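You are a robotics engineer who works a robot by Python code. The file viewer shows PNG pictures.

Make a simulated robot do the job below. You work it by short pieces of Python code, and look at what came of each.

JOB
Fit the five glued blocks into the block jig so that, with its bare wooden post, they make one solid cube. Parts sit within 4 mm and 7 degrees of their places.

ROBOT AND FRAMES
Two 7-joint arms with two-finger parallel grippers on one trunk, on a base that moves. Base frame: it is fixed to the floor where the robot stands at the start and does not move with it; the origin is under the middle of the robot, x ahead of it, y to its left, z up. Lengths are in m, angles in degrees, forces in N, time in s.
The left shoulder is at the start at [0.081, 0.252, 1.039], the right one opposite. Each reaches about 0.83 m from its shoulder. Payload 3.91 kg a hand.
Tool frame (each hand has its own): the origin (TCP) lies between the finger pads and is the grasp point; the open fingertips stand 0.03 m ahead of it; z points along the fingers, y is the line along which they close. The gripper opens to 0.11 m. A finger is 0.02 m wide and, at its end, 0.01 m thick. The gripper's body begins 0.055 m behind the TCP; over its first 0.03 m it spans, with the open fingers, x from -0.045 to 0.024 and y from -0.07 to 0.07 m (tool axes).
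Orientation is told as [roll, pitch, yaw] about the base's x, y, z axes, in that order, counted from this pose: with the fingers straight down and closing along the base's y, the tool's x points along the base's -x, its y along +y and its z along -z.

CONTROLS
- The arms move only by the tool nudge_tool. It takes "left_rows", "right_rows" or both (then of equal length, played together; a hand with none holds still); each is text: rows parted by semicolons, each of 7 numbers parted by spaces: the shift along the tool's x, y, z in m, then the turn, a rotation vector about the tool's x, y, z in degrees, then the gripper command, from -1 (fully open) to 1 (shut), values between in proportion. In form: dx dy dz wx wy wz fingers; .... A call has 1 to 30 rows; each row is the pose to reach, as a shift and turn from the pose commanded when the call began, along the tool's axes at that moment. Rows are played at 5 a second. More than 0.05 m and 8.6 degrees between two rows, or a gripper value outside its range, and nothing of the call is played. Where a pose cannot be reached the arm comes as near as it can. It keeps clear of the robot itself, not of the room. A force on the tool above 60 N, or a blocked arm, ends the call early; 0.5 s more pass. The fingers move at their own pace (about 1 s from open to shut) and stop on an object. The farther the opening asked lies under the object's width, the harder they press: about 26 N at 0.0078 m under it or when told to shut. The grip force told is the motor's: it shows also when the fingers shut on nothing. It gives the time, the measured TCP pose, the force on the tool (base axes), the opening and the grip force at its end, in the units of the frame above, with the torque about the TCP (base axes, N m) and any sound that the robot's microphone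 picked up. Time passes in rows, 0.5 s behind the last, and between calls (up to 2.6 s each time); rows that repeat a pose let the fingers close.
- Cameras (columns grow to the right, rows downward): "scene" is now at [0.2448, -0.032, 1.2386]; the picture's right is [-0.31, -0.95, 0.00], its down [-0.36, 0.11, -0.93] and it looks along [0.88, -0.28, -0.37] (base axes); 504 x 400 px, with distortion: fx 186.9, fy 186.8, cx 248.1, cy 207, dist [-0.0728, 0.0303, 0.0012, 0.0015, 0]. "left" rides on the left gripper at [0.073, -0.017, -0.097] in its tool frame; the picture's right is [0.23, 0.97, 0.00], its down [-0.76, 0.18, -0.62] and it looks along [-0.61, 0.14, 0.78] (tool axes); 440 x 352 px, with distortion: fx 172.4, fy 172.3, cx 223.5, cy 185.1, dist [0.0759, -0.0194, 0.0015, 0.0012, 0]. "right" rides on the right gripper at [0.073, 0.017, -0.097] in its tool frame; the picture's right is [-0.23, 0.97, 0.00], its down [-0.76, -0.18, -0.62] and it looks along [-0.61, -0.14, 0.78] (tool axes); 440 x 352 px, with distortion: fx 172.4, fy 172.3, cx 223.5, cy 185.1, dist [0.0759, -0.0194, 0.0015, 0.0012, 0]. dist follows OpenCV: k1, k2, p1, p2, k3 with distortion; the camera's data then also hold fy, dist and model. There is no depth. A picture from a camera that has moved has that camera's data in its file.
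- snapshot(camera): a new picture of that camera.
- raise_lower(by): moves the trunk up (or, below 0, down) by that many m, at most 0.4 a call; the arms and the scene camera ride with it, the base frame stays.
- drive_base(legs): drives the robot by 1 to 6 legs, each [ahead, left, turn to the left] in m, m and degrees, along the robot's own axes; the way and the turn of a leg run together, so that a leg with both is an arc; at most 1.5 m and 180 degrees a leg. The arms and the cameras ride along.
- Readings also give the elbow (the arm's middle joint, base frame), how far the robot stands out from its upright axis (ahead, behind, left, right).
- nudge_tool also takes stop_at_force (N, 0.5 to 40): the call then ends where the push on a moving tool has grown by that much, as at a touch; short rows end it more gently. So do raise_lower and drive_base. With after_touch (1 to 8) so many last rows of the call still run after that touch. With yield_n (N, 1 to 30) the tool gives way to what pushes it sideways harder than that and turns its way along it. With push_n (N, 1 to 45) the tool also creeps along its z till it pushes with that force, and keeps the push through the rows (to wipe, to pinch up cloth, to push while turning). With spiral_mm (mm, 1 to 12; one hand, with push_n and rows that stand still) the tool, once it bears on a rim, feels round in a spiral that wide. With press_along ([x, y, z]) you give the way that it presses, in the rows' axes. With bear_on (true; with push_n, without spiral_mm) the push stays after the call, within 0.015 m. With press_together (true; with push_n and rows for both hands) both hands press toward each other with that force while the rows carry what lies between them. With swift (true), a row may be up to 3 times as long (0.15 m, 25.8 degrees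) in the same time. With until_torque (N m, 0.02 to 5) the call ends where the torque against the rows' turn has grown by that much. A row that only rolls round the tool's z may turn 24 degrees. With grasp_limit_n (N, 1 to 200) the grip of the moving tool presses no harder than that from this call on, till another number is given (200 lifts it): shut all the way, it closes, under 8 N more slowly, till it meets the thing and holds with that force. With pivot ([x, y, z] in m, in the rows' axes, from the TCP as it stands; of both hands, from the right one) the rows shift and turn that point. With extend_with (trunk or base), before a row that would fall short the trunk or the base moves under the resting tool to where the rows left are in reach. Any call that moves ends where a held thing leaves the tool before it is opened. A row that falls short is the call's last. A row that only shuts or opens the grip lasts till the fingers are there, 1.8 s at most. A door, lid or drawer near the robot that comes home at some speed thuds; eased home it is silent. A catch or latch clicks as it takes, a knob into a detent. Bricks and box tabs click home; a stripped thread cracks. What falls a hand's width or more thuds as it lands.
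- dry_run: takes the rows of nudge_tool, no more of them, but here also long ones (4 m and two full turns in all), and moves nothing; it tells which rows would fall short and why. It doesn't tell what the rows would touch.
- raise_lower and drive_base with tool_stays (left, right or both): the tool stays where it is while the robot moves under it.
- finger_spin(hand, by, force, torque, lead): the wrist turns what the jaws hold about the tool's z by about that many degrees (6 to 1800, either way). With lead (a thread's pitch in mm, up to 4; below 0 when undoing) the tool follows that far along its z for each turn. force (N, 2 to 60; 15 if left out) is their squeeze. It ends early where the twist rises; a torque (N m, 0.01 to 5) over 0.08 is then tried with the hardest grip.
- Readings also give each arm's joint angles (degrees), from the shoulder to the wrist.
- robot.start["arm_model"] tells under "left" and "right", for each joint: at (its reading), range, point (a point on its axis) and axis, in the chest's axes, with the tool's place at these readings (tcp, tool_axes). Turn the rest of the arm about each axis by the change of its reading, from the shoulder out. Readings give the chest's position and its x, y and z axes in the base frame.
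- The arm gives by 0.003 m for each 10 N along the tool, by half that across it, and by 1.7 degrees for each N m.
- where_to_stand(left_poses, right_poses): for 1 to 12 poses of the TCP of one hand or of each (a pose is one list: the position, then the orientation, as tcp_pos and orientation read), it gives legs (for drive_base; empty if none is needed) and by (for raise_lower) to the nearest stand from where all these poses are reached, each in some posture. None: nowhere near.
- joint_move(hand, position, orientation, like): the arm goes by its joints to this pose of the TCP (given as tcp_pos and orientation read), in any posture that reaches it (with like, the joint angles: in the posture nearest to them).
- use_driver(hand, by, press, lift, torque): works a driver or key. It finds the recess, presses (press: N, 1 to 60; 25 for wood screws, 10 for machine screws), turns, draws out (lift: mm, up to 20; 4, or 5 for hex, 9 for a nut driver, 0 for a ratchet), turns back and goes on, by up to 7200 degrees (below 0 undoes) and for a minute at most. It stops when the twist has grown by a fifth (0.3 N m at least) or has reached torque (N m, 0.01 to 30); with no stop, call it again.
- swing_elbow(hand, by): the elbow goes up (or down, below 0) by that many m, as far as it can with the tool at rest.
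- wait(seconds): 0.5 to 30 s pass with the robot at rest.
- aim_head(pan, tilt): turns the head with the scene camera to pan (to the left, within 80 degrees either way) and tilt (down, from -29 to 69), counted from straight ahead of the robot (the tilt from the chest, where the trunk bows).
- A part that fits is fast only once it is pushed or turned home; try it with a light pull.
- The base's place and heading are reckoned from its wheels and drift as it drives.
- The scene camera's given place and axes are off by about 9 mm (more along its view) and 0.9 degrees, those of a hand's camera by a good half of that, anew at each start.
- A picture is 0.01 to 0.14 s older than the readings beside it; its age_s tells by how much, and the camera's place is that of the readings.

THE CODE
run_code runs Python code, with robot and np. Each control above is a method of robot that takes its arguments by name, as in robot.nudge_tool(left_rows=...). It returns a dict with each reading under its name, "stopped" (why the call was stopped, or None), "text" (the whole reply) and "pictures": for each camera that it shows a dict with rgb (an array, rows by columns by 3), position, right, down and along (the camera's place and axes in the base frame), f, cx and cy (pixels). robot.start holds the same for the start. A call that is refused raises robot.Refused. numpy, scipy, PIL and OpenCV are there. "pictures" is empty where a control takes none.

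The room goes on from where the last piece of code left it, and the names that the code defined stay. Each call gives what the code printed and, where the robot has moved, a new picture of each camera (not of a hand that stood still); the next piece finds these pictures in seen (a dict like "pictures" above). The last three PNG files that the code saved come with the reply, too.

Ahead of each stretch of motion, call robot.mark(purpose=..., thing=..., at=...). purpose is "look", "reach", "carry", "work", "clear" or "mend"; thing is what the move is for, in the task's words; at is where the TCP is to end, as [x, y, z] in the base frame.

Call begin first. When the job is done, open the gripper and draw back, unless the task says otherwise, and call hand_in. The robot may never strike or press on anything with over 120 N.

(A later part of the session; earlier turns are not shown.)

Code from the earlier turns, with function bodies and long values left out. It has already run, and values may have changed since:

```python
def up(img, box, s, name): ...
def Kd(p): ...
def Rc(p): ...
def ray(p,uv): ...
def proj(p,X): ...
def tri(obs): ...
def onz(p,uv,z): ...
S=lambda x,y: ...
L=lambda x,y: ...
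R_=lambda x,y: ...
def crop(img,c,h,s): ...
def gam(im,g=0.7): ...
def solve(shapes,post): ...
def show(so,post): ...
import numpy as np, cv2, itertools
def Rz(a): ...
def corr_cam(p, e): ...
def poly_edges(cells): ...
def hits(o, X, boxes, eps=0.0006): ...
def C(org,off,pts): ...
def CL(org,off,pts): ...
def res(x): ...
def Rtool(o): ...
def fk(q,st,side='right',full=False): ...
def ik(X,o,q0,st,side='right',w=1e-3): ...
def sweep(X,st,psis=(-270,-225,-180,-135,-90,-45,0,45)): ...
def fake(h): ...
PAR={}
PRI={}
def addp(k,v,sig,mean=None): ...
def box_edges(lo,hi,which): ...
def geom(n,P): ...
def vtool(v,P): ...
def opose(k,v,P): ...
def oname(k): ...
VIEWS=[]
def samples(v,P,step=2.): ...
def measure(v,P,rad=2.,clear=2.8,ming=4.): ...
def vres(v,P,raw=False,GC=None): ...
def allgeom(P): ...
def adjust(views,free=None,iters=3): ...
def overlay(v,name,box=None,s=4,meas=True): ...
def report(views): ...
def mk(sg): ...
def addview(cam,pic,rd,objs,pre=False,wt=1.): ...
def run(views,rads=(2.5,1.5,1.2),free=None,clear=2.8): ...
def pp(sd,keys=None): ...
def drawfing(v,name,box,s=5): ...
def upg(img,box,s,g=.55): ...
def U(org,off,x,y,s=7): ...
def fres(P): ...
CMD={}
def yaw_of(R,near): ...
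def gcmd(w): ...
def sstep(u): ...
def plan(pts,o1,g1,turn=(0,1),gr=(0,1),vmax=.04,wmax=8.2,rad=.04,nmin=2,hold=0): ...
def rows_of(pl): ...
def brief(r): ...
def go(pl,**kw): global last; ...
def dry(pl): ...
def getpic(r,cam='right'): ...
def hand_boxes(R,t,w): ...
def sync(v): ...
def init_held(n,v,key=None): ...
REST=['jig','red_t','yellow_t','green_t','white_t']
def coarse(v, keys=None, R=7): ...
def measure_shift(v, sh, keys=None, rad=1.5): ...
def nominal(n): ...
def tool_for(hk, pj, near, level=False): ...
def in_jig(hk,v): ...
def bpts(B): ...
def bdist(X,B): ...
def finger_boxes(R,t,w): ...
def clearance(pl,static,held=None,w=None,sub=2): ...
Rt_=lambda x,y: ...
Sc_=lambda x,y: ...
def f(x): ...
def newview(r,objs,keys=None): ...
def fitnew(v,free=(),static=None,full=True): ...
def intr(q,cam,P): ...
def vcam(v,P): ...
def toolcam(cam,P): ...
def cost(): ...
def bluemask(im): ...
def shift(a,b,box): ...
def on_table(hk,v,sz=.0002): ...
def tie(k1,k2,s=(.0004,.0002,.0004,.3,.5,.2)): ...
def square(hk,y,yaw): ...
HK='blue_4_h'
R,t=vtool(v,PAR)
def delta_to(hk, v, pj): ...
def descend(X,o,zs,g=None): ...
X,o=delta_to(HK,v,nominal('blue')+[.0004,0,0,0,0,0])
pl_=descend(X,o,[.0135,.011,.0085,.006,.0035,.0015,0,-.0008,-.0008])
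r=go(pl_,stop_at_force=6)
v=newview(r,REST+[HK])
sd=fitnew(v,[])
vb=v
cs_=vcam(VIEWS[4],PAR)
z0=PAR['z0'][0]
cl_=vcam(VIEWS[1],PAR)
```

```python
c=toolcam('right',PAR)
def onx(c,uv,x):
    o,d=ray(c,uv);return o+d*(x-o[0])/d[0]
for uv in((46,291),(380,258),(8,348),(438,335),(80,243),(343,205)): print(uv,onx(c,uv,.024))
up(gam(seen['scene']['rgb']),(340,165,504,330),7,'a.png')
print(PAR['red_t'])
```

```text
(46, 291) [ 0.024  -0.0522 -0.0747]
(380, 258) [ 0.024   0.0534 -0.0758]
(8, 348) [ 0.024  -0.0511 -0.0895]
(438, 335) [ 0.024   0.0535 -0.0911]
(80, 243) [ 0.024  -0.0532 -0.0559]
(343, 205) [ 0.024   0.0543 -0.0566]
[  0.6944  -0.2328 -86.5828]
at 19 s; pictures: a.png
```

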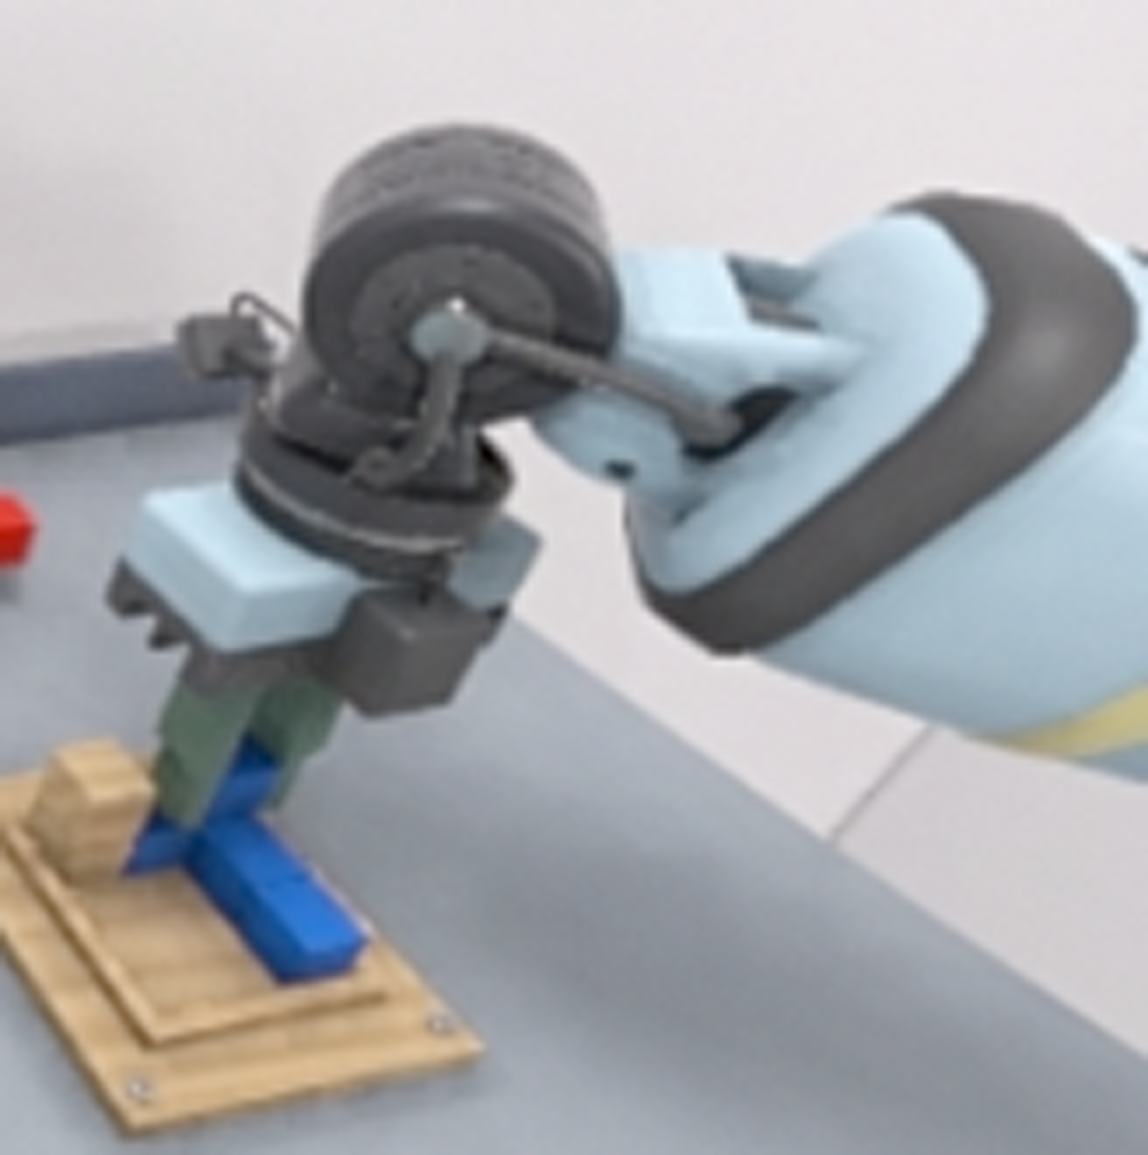

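```python
addp('blue_j',np.r_[in_jig(HK,vb)[:2],0,0,0,in_jig(HK,vb)[5]],[.001,.001,.0003,.15,.15,1.])
X=CMD['X'].copy();o=CMD['o'].copy();g=gcmd(.035)
robot.mark(purpose="clear",thing="blue block",at=np.round(X+[0,0,.042],4).tolist())
pl_=[(X,o,g),(X+[0,0,.008],o,g),(X+[0,0,.024],o,g),(X+[0,0,.042],o,g)]
r=go(pl_)
STAT=['jig','blue_j','red_t','yellow_t','green_t','white_t']
v=newview(r,STAT);PRI[v['key']]=(np.zeros(6),np.array([.0015]*3+[.004]*3));v_a=v
b=PAR['red_t'];z0=PAR['z0'][0]
o=np.array([0,0,b[2]]);G=np.array([b[0],b[1],z0+.0576])+Rz(b[2])@[-.002,0,0]
pl_=plan([CMD['X']+[0.012,0,.022],G+[-.02,0,.066],G+[0,0,.042]],o,gcmd(.05),turn=(.05,.7),gr=(.2,.6),rad=.04,hold=1)
clearance(pl_,STAT)
robot.mark(purpose="reach",thing="red block",at=np.round(G,4).tolist())
r=go(pl_)
v=newview(r,STAT)
```

```text
t 21.1 stopped None tcp [0.5426, -0.2725, 0.9057] [0.2, 0.4, -170.9] F [0.1, 0.6, 0.1] T [-0.03, 0.02, 0.0] w 0.0346 0.2
  q [77.0, 77.8, -27.3, 116.2, -91.0, 108.7, 44.0] elbow [0.3448, -0.4892, 0.9974] chest [0.0599, 0.0222, 1.0517]
  > right joints allow a turn about the tool's z of: [120.0, -210.0]
  meas-cmd mm [-2.4 -0.6 -1.6] [0.2  0.4  0.19]
clearance mm (piece|fingers): -|23.3b -|31.0b -|36.0b -|37.9b -|39.1b -|40.6b -|42.2b -|44.8b -|48.6b -|48.2r -|46.1r -|43.3r -|31.4r -|25.4r -|24.3r -|24.3r
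t 24.6 stopped None tcp [0.6914, -0.2299, 0.8992] [0.3, -0.1, -86.3] F [0.0, -1.0, 0.6] T [0.0, -0.01, 0.03] w 0.0499 0.0
  q [111.3, 57.4, -62.4, 78.9, -100.4, 105.4, -55.2] elbow [0.4418, -0.3916, 1.0109] chest [0.059, 0.0222, 1.0503]
  > right joints allow a turn about the tool's z of: [230.0, -110.0]
  meas-cmd mm [-2.9  0.9  0.7] [ 0.3  -0.1   0.28]
at 25 s; pictures: scene, right
```

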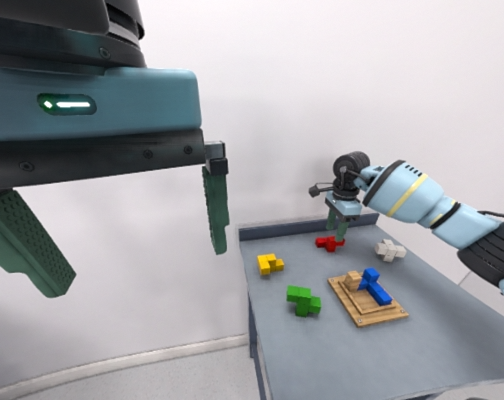

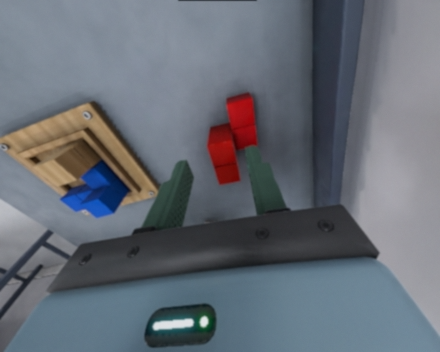

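```python
fitnew(v_a,['blue_j'],full=False)
sd=fitnew(v,['red_t']);sd=run(VIEWS,(1.3,),clear=2.2);pp(sd,['red_t','blue_j','z0','cam_right','jig']);report(VIEWS[14:])
R,t=vtool(v,PAR);print(t-CMD['X'],yaw_of(R,CMD['o'][2])-CMD['o'])
a=overlay(v,'a.png',(0,80,280,230),5);a=overlay(v_a,'b.png',(125,60,275,200),7)
```

```text
cam_right [0.00585, -0.00141, -0.0066, -0.00256, -0.00565, -0.0023] +- [0.0002, 0.0005, 0.0007, 0.0009, 0.0009, 0.0009]
z0 [0.79903] +- [0.0009]
jig [0.51754, -0.25034, -80.83374] +- [0.0003, 0.0003, 0.0589]
red_t [0.6947, -0.23275, -86.44987] +- [0.0004, 0.0004, 0.1155]
blue_j [0.02559, 0.0253, 0.00112, -0.14776, 0.02547, 179.80979] +- [0.0001, 0.0001, 0.0001, 0.0806, 0.1099, 0.1076]
v14 right 528 mad 0.20 [ 0.1  -0.01  0.19] [-0.06 -0.02 -0.01]
v15 right 515 mad 0.22 [0.56 0.4  0.65] [-0.07 -0.02  0.01]
v16 right 490 mad 0.20 [-0.11  0.85  0.  ] [-0.11  0.13 -0.01]
v17 right 495 mad 0.16 [-0.22 -0.3  -0.91] [-0.02 -0.08 -0.01]
[-0.0028  0.0004 -0.0002] [ 0.3618 -0.1138  0.2084]
at 25 s; pictures: a.png, b.png
```

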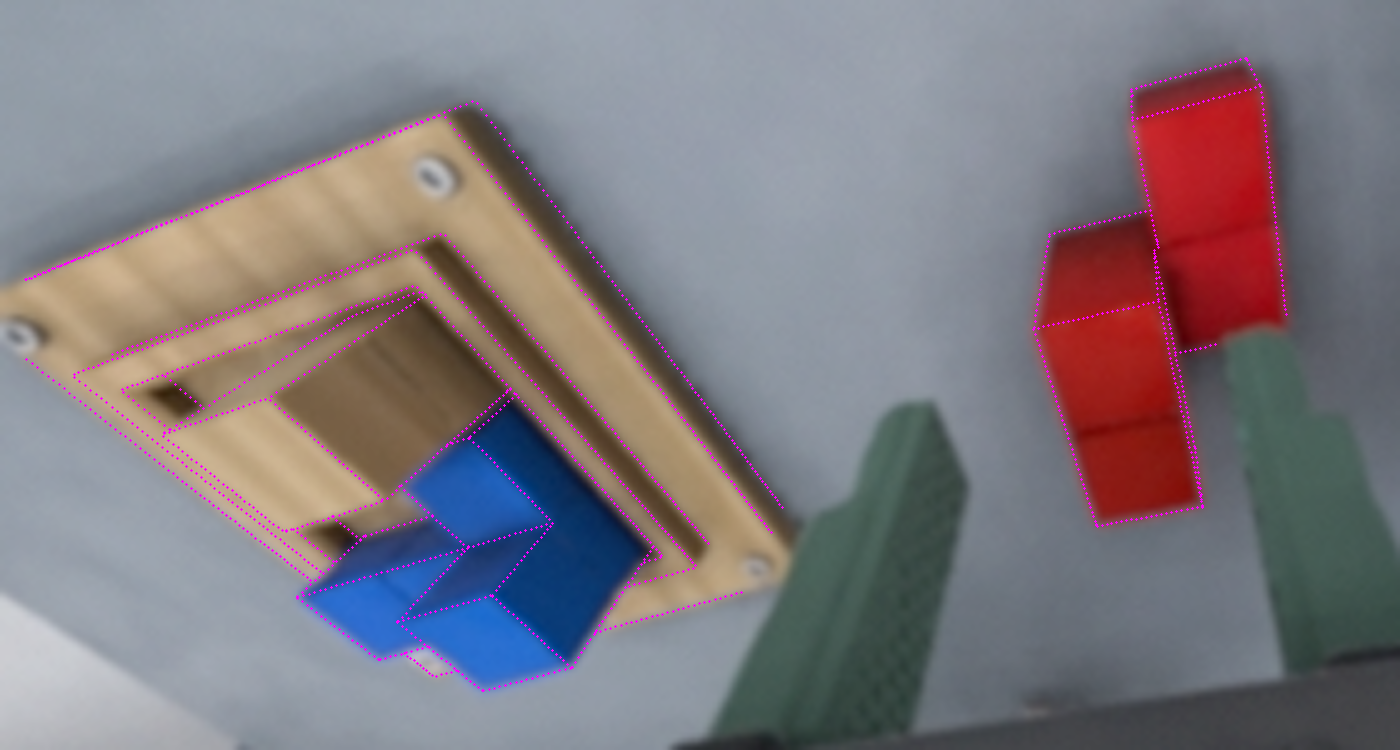

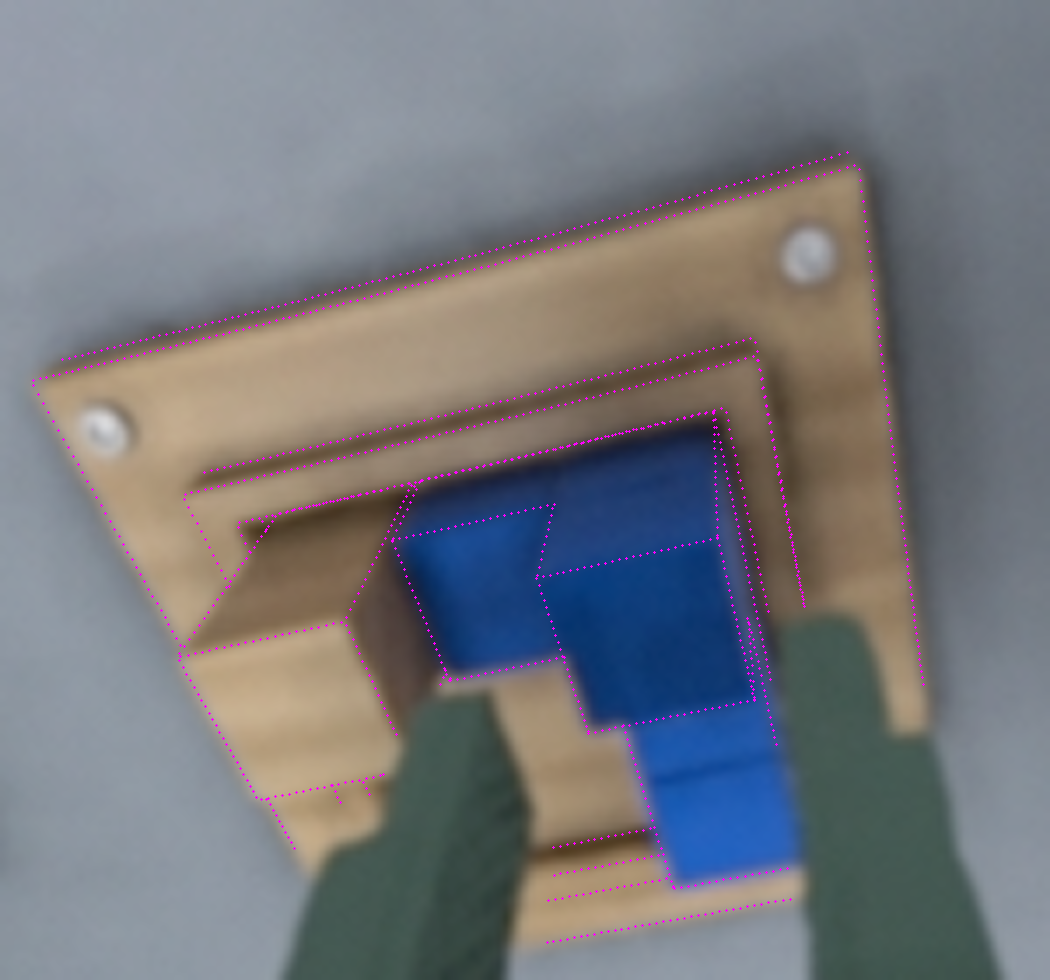

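```python
def sync(v,k=.75):
    R,t=vtool(v,PAR);o=yaw_of(R,CMD['o'][2]);print('sync',np.round((t-CMD['X'])*1000,2),np.round(o-CMD['o'],2));CMD.update(X=CMD['X']+k*(t-CMD['X']),o=CMD['o']+k*(o-CMD['o']))
sync(v)
b=PAR['red_t'];z0=PAR['z0'][0]
o=np.array([0,0,b[2]]);G=np.array([b[0],b[1],z0+.0576])+Rz(b[2])@[-.0015,0,0]
pl_=plan([G],o,gcmd(.042),vmax=.02,turn=(0,.5),vend=.006)
pl_+=[(G,o,1.),(G,o,1.)]
print(len(pl_),G)
r=go(pl_)
STAT=['jig','blue_j','yellow_t','green_t','white_t']
v=newview(r,STAT+['red_h']);HK=init_held('red',v);print(PAR[HK])
def square(hk,y,yaw):
    mu,sg=PRI[hk];mu=mu.copy();sg=sg.copy();mu[1]=y;sg[1]=.00025;mu[3]=0;sg[3]=.25;mu[5]=yaw;sg[5]=.3;PRI[hk]=(mu,sg)
square(HK,0,0);on_table(HK,v);PAR[HK][1]=0
sd=fitnew(v,[HK]);pp(sd,[HK,'z0']);report([v]);print(vtool(v,PAR)[1]-CMD['X'])
a=overlay(v,'a.png',(165,100,275,220),8)
```

```text
sync [-2.82  0.42 -0.17] [ 0.36 -0.11  0.21]
7 [ 0.6946 -0.2313  0.8566]
t 26.6 stopped None tcp [0.6948, -0.2308, 0.8561] [0.0, -0.2, -86.4] F [0.4, 0.0, 0.0] T [-0.02, 0.02, 0.04] w 0.0244 26.5
  q [107.0, 57.5, -63.2, 78.4, -101.4, 100.6, -55.9] elbow [0.4351, -0.3921, 0.9948] chest [0.059, 0.0222, 1.0503]
  > right_mean force: [0.12, 0.09, -0.02]
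  > right joints allow a turn about the tool's z of: [230.0, -110.0]
  meas-cmd mm [ 0.2  0.5 -0.5] [-0.   -0.2   0.05]
[ 0.0014 -0.0001 -0.0571 -0.0121  0.1294 -0.0365]
z0 [0.79895] +- [0.0008]
red_h [0.00155, -3e-05, -0.05709, -0.01338, 0.17658, 0.29891] +- [0.0003, 0.0001, 0.0008, 0.1068, 0.1035, 0.1076]
v18 right 459 mad 0.17 [-0.67 -0.18 -0.01] [-0.   -0.09  0.05]
[-0.0006 -0.0001 -0.0005]
at 27 s; pictures: scene, right, a.png
```

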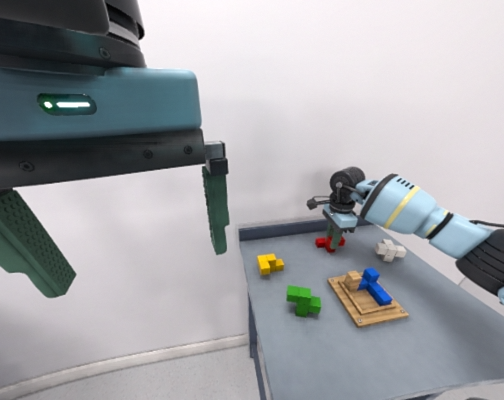

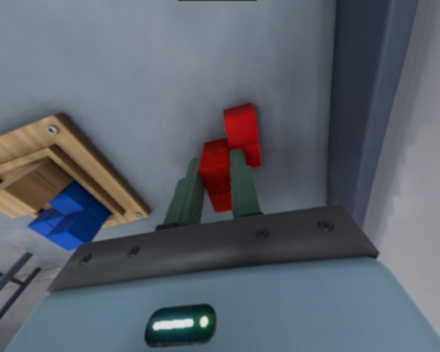

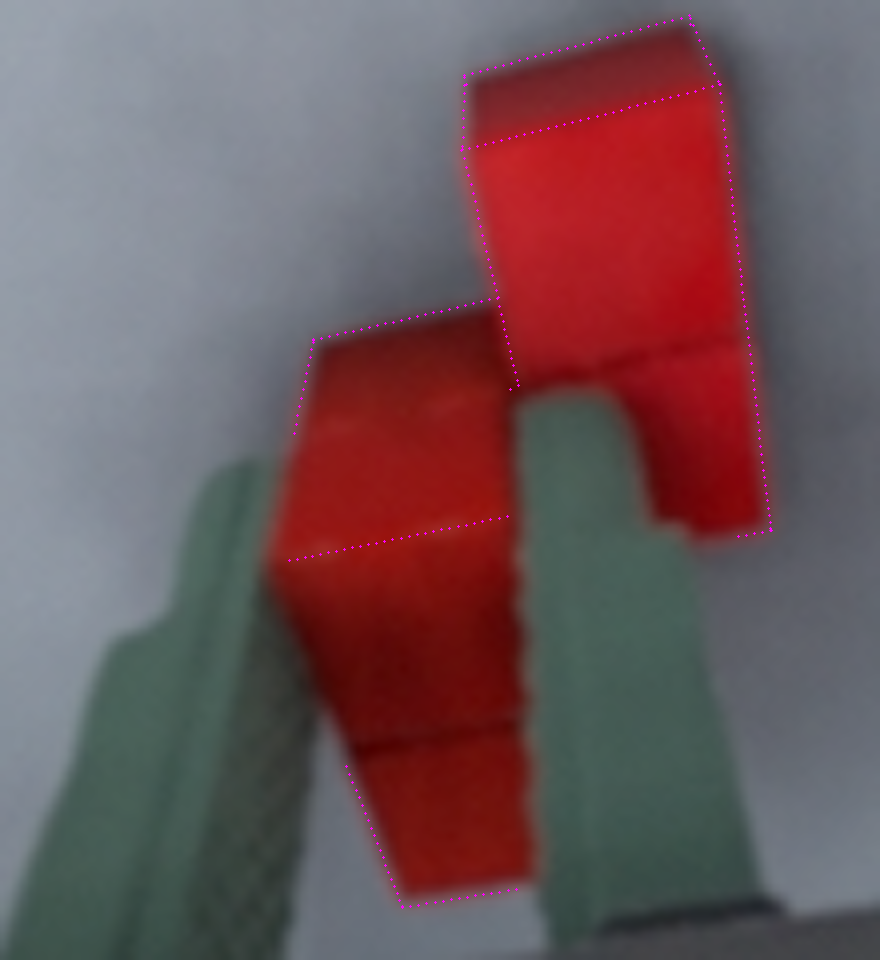

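```python
ZF=.0011
pj=nominal('red')+[0,-.004,.030+ZF,0,0,0]
X,o=tool_for(HK,pj,9,level=True);print(X,o)
Xs=CMD['X'];Rj,tj=opose('jig',None,PAR)
pl_=plan([Xs+[-.005,0,.078],X+Rj@[0,-.006,.040],X],o,1.,turn=(.1,.75),rad=.028,hold=1,wmax=7.5,vmax=.03)
clearance(pl_,STAT,HK,.0244);txt=robot.dry_run(right_rows=rows_of(pl_))['text'];print(len(pl_),txt)
```

```text
[ 0.5121 -0.2511  0.8981] [0.     0.     8.8526]
clearance mm (piece|fingers): 94.2w|84.1b 94.1w|96.3b 95.7w|105.3j 99.6w|111.3j 104.0w|110.6b 98.8j|100.9b 87.6b|89.3b 74.0b|78.4b 59.1j|68.5b 42.7j|60.0b 28.3j|53.2b 19.9j|48.7b 19.7j|46.7b 19.7b|46.8b 20.0b|47.0b 16.9b|44.3b 7.0j|24.0j 5.4j|14.2j 5.0j|11.7j 5.0j|11.7j
20 every row is in reach
at 27 s; pictures: scene
```

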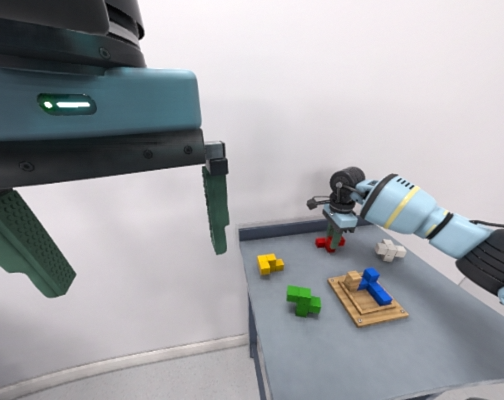

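```python
Xf,of=tool_for(HK,nominal('red')+[0,0,ZF,0,0,0],9,level=True)
robot.mark(purpose="carry",thing="red block",at=np.round(Xf,4).tolist())
r=go(pl_)
if not r['stopped']:
    addp('red_2_h',PAR[HK],[.003]*3+[2,3,2]);tie(HK,'red_2_h');HK='red_2_h'
    v=newview(r,STAT+[HK])
    sd=fitnew(v,[HK]);pp(sd,[HK,'blue_j','postoff','jigdim']);report([v])
    print('in jig',in_jig(HK,v));R,t=vtool(v,PAR);print(t-CMD['X'],yaw_of(R,CMD['o'][2])-CMD['o'])
    a=overlay(v,'a.png',(135,65,305,225),7);up(gam(v['pic']['rgb'],.8),(135,65,305,225),7,'b.png')
```

```text
t 30.8 stopped None tcp [0.5123, -0.2499, 0.8969] [-0.2, 0.2, 8.5] F [0.9, 0.3, -0.3] T [-0.04, -0.01, 0.0] w 0.0244 25.8
  q [107.6, 83.7, -63.6, 123.4, -85.7, 100.0, -129.0] elbow [0.3334, -0.4934, 1.0323] chest [0.0599, 0.0213, 1.0487]
  > right joints allow a turn about the tool's z of: [300.0, -40.0]
  meas-cmd mm [ 0.2  1.2 -1.2] [-0.2   0.2  -0.35]
jigdim [0.06453, 0.01095, 0.04001, 0.04601, 0.00956, 0.00098, 0.05015] +- [0.0001, 0.0001, 0.0001, 0.0001, 0.0, 0.0, 0.0001]
postoff [-8e-05, 6e-05] +- [0.0, 0.0001]
blue_j [0.02557, 0.02518, 0.00105, -0.1891, 0.00481, 179.92493] +- [0.0001, 0.0001, 0.0001, 0.0657, 0.0914, 0.0825]
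red_2_h [0.00153, -1e-05, -0.05719, 0.0611, 0.13192, 0.12525] +- [0.0002, 0.0001, 0.0008, 0.1886, 0.134, 0.1135]
v19 right 498 mad 0.19 [ 0.08 -0.62  0.31] [-0.06  0.03 -0.02]
in jig [ 0.0003 -0.0041  0.0305 -0.2118  0.3433 89.4724]
[ 0.0001  0.     -0.0006] [-0.2733  0.2108 -0.3435]
at 31 s; pictures: scene, right, a.png, b.png
```

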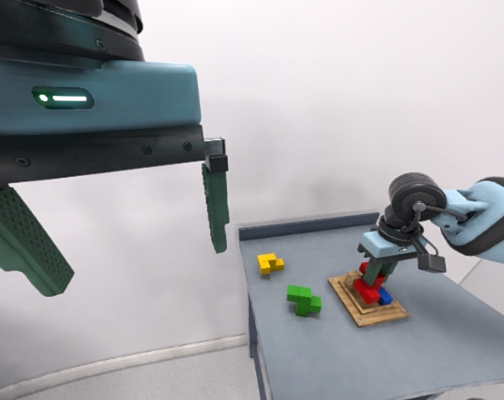

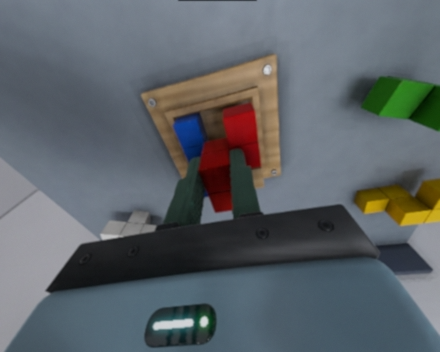

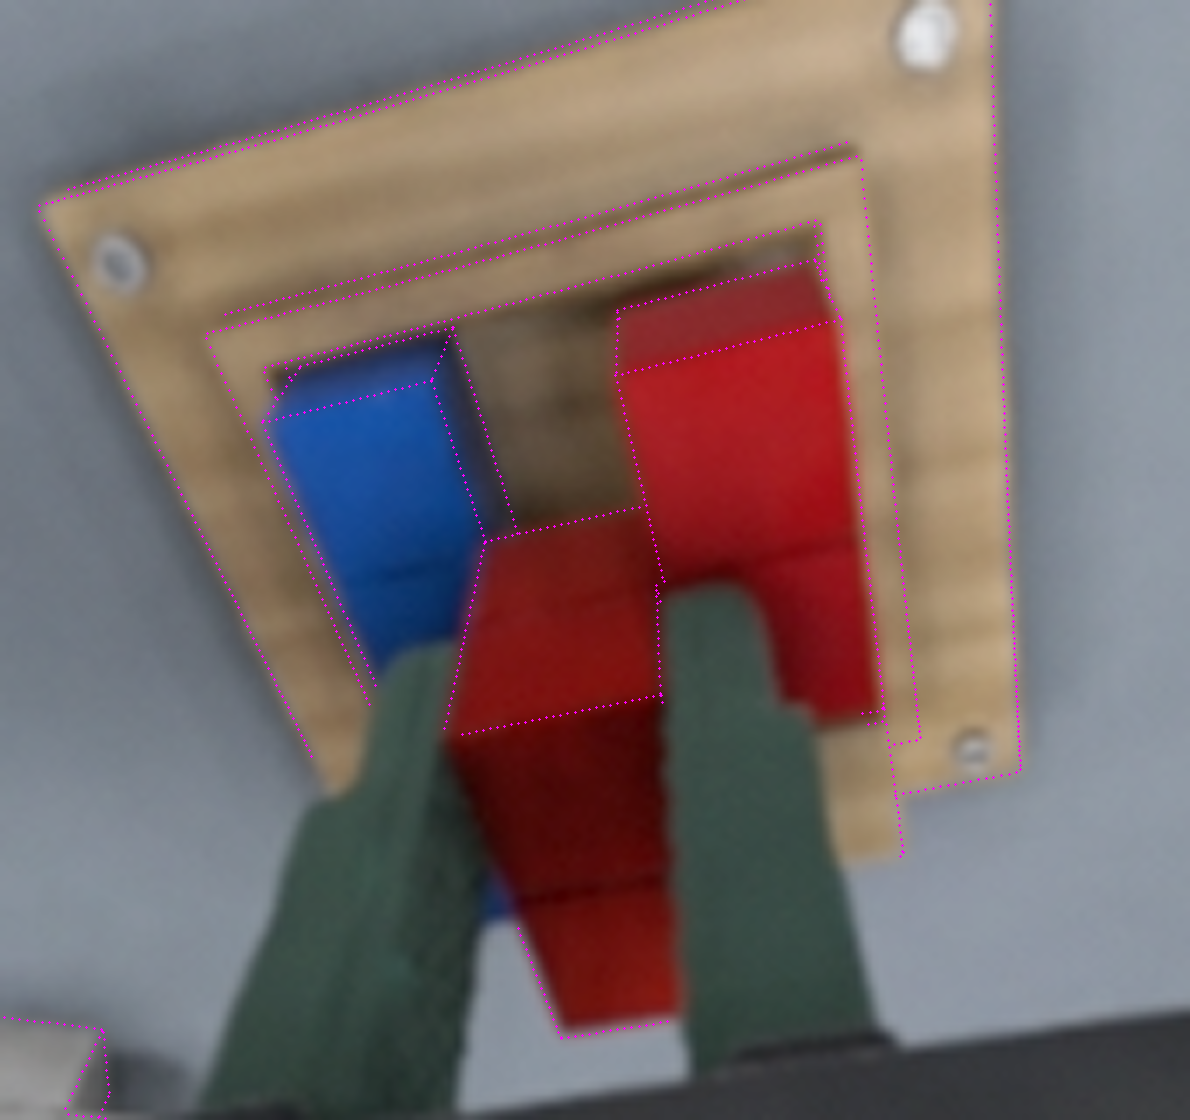

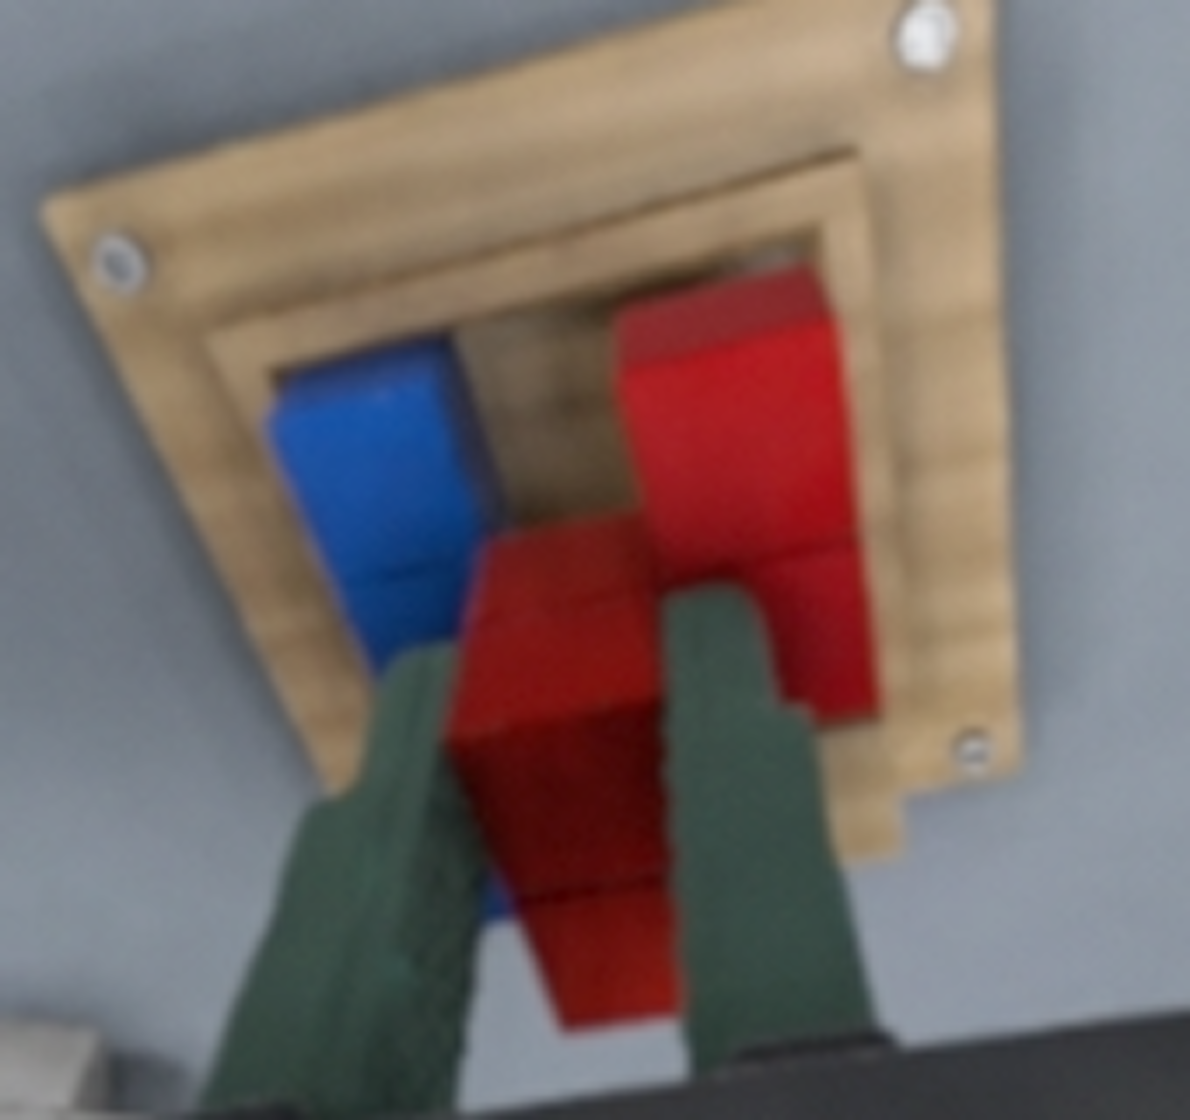

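```python
X,o=delta_to(HK,v,nominal('red')+[.0002,0,ZF,0,0,0]);print(X,o,X-CMD['X'])
Rj,tj=opose('jig',None,PAR)
prof=[(-.003,.0275),(-.0025,.025),(-.002,.0225),(-.0014,.0195),(-.0007,.016),(-.0002,.0125),(0,.0095),(0,.0065),(0,.0038),(0,.0015),(0,0),(0,-.0006),(0,-.0006)]
pl_=[(X+Rj@[0,db,dz],o.copy(),1.) for db,dz in prof]
r=go(pl_,stop_at_force=5)
v=newview(r,STAT+[HK])
sd=fitnew(v,[]);print('in jig',in_jig(HK,v));report([v])
a=overlay(v,'a.png',(125,65,305,225),7)
```

```text
[ 0.5162 -0.2504  0.8687] [0.     0.     9.3802] [ 0.0041  0.0007 -0.0294]
t 33.6 stopped None tcp [0.5168, -0.2494, 0.8682] [-0.3, 0.1, 9.3] F [-0.8, -0.7, 0.4] T [0.0, -0.03, -0.01] w 0.0244 26.1
  q [104.1, 83.7, -65.4, 123.1, -89.1, 95.7, -130.4] elbow [0.331, -0.4958, 1.0272] chest [0.0598, 0.0213, 1.0487]
  > right joints allow a turn about the tool's z of: [300.0, -40.0]
  meas-cmd mm [0.6 1.  0.1] [-0.3   0.1  -0.08]
in jig [ 0.0003  0.0004  0.001  -0.1972  0.3996 90.3333]
v20 right 440 mad 0.20 [ 0.09 -0.54 -0.33] [-0.02  0.12  0.01]
at 34 s; pictures: scene, right, a.png
```

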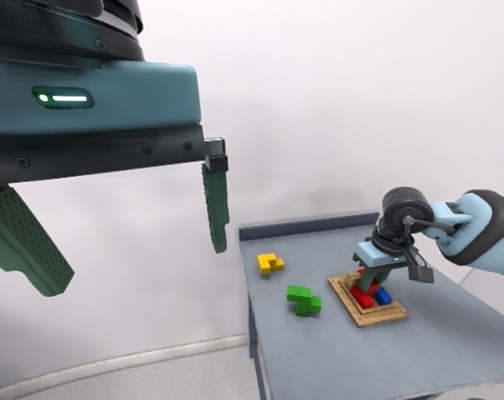

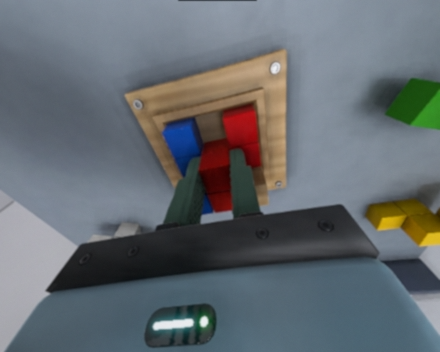

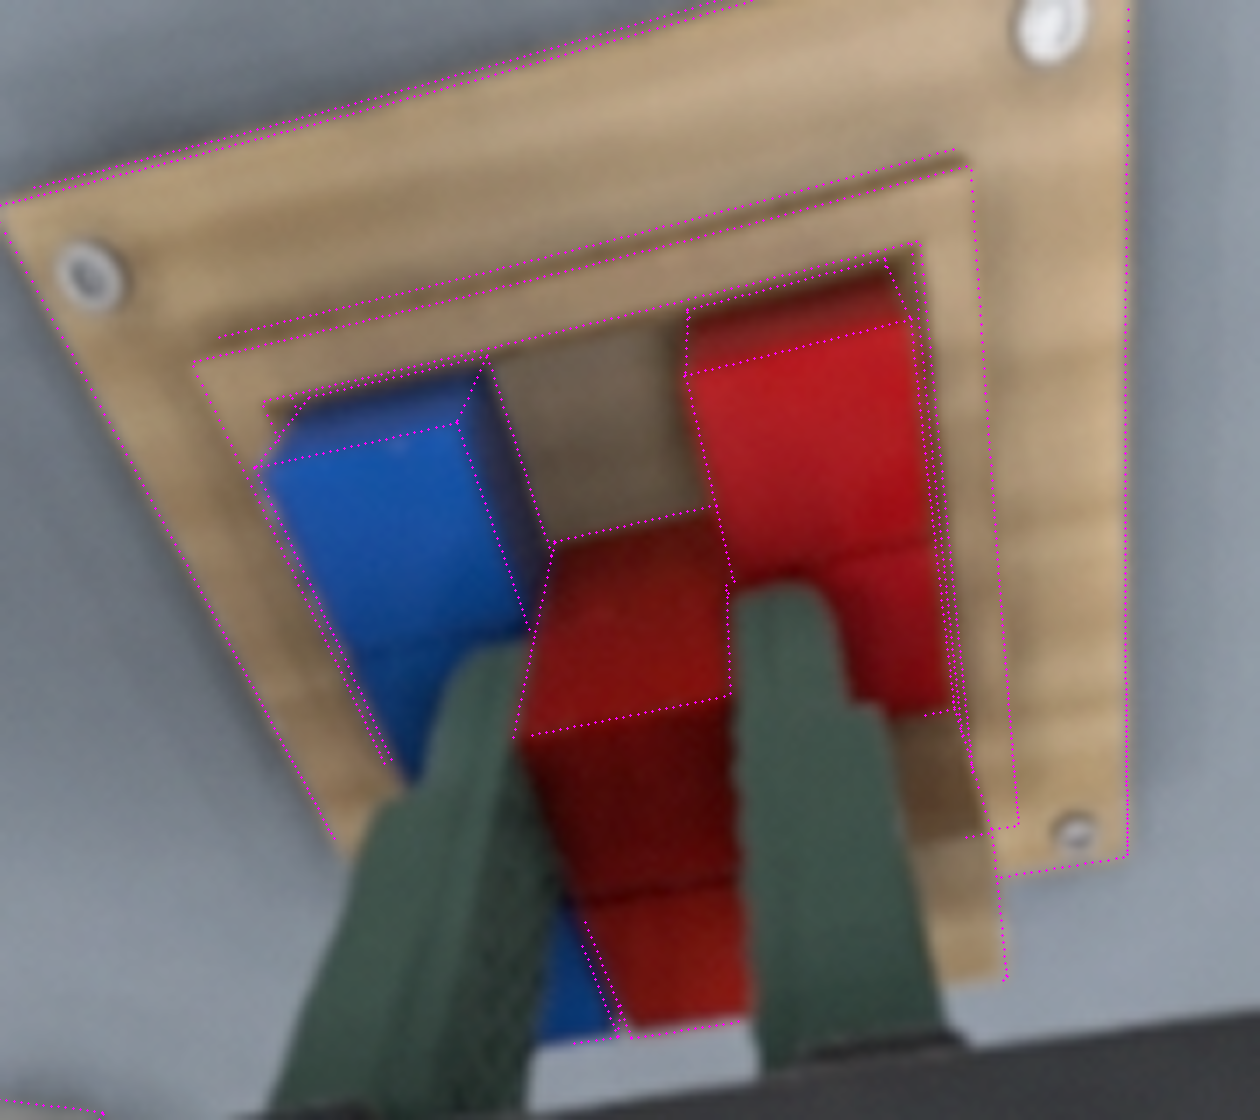

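```python
vr=v;c=in_jig(HK,vr)
addp('red_j',np.r_[c[:2],ZF,0,0,c[5]],[.001,.001,.0003,.15,.15,1.])
STAT=['jig','blue_j','red_j','yellow_t','green_t','white_t']
b=PAR['yellow_t'];z0=PAR['z0'][0];print(b)
oy=np.array([0,0,b[2]+90]);Gy=np.array([b[0],b[1],z0+.0576])+Rz(b[2])@[.0125,-.0015,0]
def elbow_track(pl,rd):
    q=np.array(rd['right_joint angles']);out=[]
    for X,o,g in pl:
        q,e=ik(X,o,q,rd,w=2e-2);out.append(np.round(fk(q,rd,full=True)[2][3],2).tolist())
    print(out[::2],out[-1],np.round(q),e)
pl_=plan([CMD['X']+[0,0,.066],Gy+[-.01,-.02,.075],Gy+[0,0,.042]],oy,gcmd(.075),rad=.04,hold=1)
elbow_track(pl_,r)
d=robot.dry_run(right_rows=rows_of(pl_));print({k:x for k,x in d.items() if k!='pictures'})
```

```text
[  0.6157  -0.0004 -81.01  ]
[[0.33, -0.5, 1.03], [0.37, -0.47, 1.03], [0.43, -0.41, 1.02], [0.47, -0.34, 1.02], [0.49, -0.29, 1.01], [0.49, -0.28, 1.01]] [0.49, -0.28, 1.01] [ 116.   37.  -70.   89.  -97.  106. -119.] 3.5511338332111154e-09
{'stopped': None, 'text': 'every row is in reach', 'every row is in reach': ''}
at 34 s; pictures: scene
```

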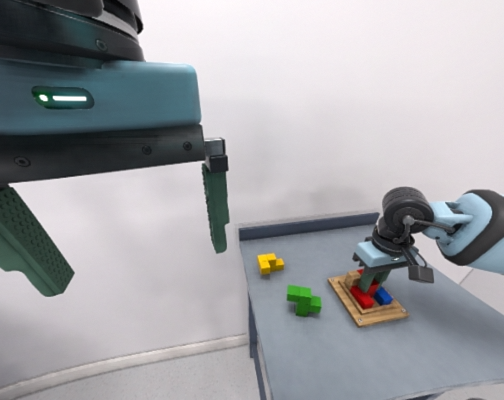

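```python
X=CMD['X'].copy();o=CMD['o'].copy();g=gcmd(.036)
robot.mark(purpose="clear",thing="red block",at=np.round(X+[0,0,.042],4).tolist())
r=go([(X,o,g),(X+[0,0,.008],o,g),(X+[0,0,.024],o,g),(X+[0,0,.042],o,g)])
v_a=newview(r,STAT);PRI[v_a['key']]=(np.zeros(6),np.array([.0015]*3+[.004]*3))
pl_=plan([CMD['X']+[0.005,.012,.024],Gy+[-.01,-.025,.07],Gy+[0,0,.042]],oy,gcmd(.075),gr=(.1,.6),rad=.04,hold=1)
clearance(pl_,STAT)
robot.mark(purpose="reach",thing="yellow block",at=np.round(Gy,4).tolist())
r=go(pl_)
v=newview(r,STAT)
fitnew(v_a,['red_j'],full=False)
sd=fitnew(v,['yellow_t']);pp(sd,['yellow_t','red_j','blue_j','green_t','z0','jig']);report(VIEWS[-2:])
R,t=vtool(v,PAR);print(t-CMD['X'],yaw_of(R,CMD['o'][2])-CMD['o'])
a=overlay(v,'a.png',(0,0,300,240),4);a=overlay(v_a,'b.png',(135,40,305,200),6)
```

```text
t 35.1 stopped None tcp [0.5173, -0.2506, 0.909] [-0.3, 0.1, 9.3] F [-0.4, 0.0, 0.6] T [0.02, 0.01, 0.02] w 0.0362 0.1
  q [106.4, 82.6, -61.4, 122.1, -85.6, 101.4, -130.1] elbow [0.3374, -0.4918, 1.0394] chest [0.0587, 0.0212, 1.0549]
  > right joints allow a turn about the tool's z of: [300.0, -40.0]
  meas-cmd mm [ 1.1 -0.2 -1.1] [-0.3   0.1  -0.08]
clearance mm (piece|fingers): -|25.2r -|36.3r -|42.0j -|41.4j -|54.5j -|51.3y -|44.6y -|30.7y -|25.2y -|24.2y -|24.2y
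t 37.4 stopped None tcp [0.6182, -0.0129, 0.8964] [-0.2, 0.3, 8.6] F [-0.1, 0.2, 0.5] T [0.0, 0.01, 0.01] w 0.0754 0.1
  q [120.2, 38.2, -78.0, 88.7, -92.5, 100.2, -118.8] elbow [0.4865, -0.2864, 1.0358] chest [0.06, 0.0215, 1.0563]
  > right joints allow a turn about the tool's z of: [290.0, -50.0]
  meas-cmd mm [ 2.   0.1 -2.2] [-0.2   0.3  -0.39]
z0 [0.79893] +- [0.0008]
jig [0.51772, -0.25017, -80.85939] +- [0.0002, 0.0002, 0.0532]
yellow_t [0.6158, -0.00021, -80.6934] +- [0.0004, 0.0004, 0.0908]
green_t [0.48641, -0.08123, -102.58123] +- [0.0003, 0.0003, 0.0744]
blue_j [0.02559, 0.02507, 0.00099, -0.22557, -0.00924, 179.85574] +- [0.0001, 0.0001, 0.0001, 0.0647, 0.0842, 0.0745]
red_j [0.00011, 0.00033, 0.00101, 0.04791, -0.08513, 90.34168] +- [0.0001, 0.0001, 0.0002, 0.1459, 0.1341, 0.1918]
v21 right 548 mad 0.20 [-0.7  -0.14 -0.22] [ 0.03  0.08 -0.01]
v22 right 240 mad 0.12 [-0.98  0.09  0.5 ] [ 0.01  0.14 -0.05]
[ 0.0005 -0.0002 -0.0007] [-0.1644  0.4199 -0.3572]
at 37 s; pictures: scene, right, a.png, b.png
```

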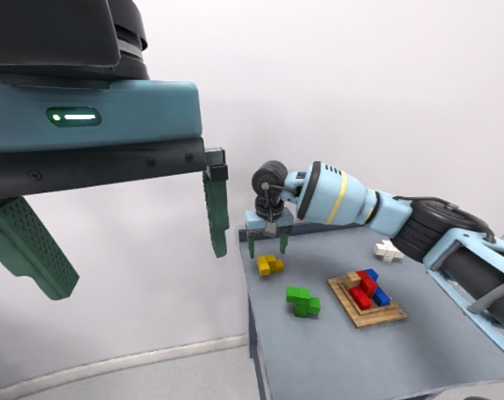

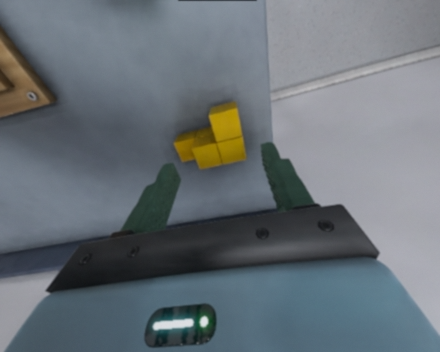

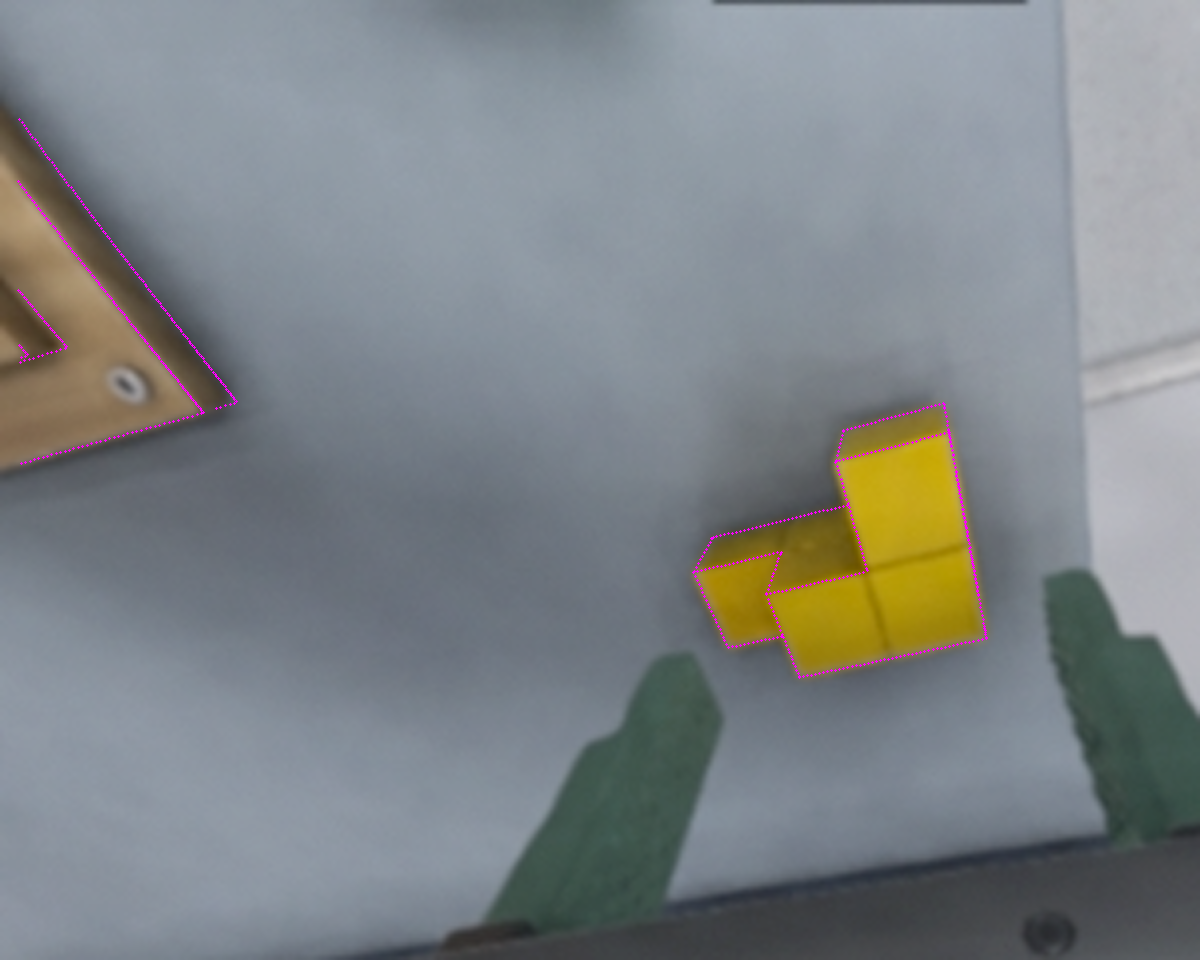

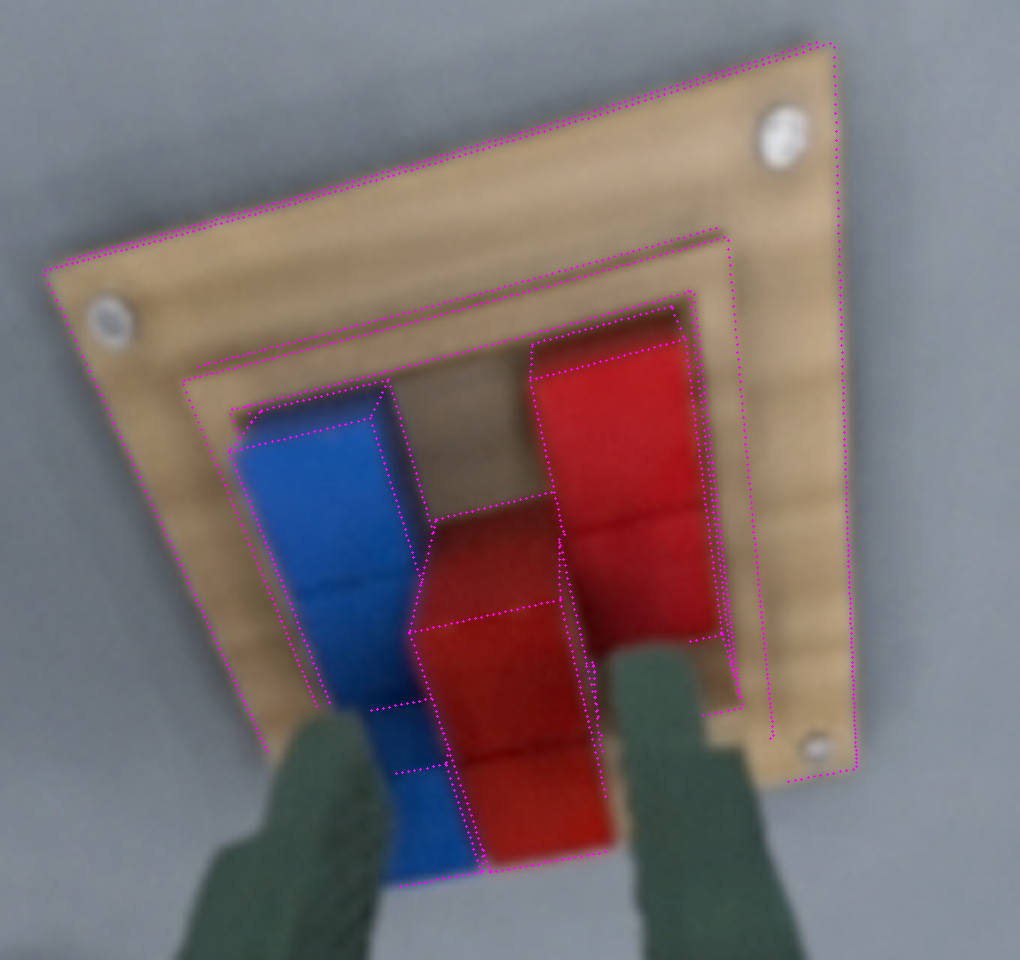

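```python
sync(v)
b=PAR['yellow_t'];z0=PAR['z0'][0]
o=np.array([0,0,b[2]+90]);G=np.array([b[0],b[1],z0+.0576])+Rz(b[2])@[.0125,-.001,0]
pl_=plan([G],o,gcmd(.064),vmax=.02,turn=(0,.5),vend=.006)
pl_+=[(G,o,1.),(G,o,1.)]
print(len(pl_),G)
r=go(pl_)
STAT=['jig','blue_j','red_j','green_t','white_t']
v=newview(r,STAT+['yellow_h']);HK=init_held('yellow',v);print(PAR[HK])
square(HK,.0125,-90);on_table(HK,v);PAR[HK][1]=.0125
sd=fitnew(v,[HK]);pp(sd,[HK,'z0']);report([v]);print(vtool(v,PAR)[1]-CMD['X'])
a=overlay(v,'a.png',(150,95,290,220),7)
```

```text
sync [ 0.48 -0.25 -0.67] [-0.16  0.42 -0.36]
7 [ 0.6168 -0.0127  0.8565]
t 39.7 stopped None tcp [0.6185, -0.013, 0.8569] [0.2, -0.2, 9.3] F [-0.5, -0.1, -0.1] T [-0.03, 0.02, 0.0] w 0.0492 25.6
  q [116.2, 38.8, -79.3, 89.6, -95.7, 95.8, -119.4] elbow [0.4825, -0.2878, 1.0186] chest [0.0599, 0.0215, 1.0563]
  > right_mean force: [-0.07, -0.04, 0.17]
  > right joints allow a turn about the tool's z of: [290.0, -50.0]
  meas-cmd mm [ 1.7 -0.3  0.4] [ 0.2  -0.2  -0.01]
[ -0.0005   0.0124  -0.0577  -0.281   -0.1786 -90.0041]
Traceback (most recent call last):
  File "code49", line 12, in <module>
    sd=fitnew(v,[HK]);pp(sd,[HK,'z0']);report([v]);print(vtool(v,PAR)[1]-CMD['X'])
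  File "code30", line 4, in fitnew
    c=coarse(v,static);measure_shift(v,c[1:],static);adjust([v],[v['key']],3)
  File "code24", line 19, in coarse
    a=cv2.remap(gx,x,y,cv2.INTER_LINEAR)[0];b=cv2.remap(gy,x,y,cv2.INTER_LINEAR)[0]
      ~~~~~~~~~^^^^^^^^^^^^^^^^^^^^^^^^^
cv2.error: OpenCV(4.12.0) /io/opencv/modules/imgproc/src/imgwarp.cpp:1703: error: (-215:Assertion failed) !_map1.empty() in function 'remap'
at 40 s; pictures: scene, right
```

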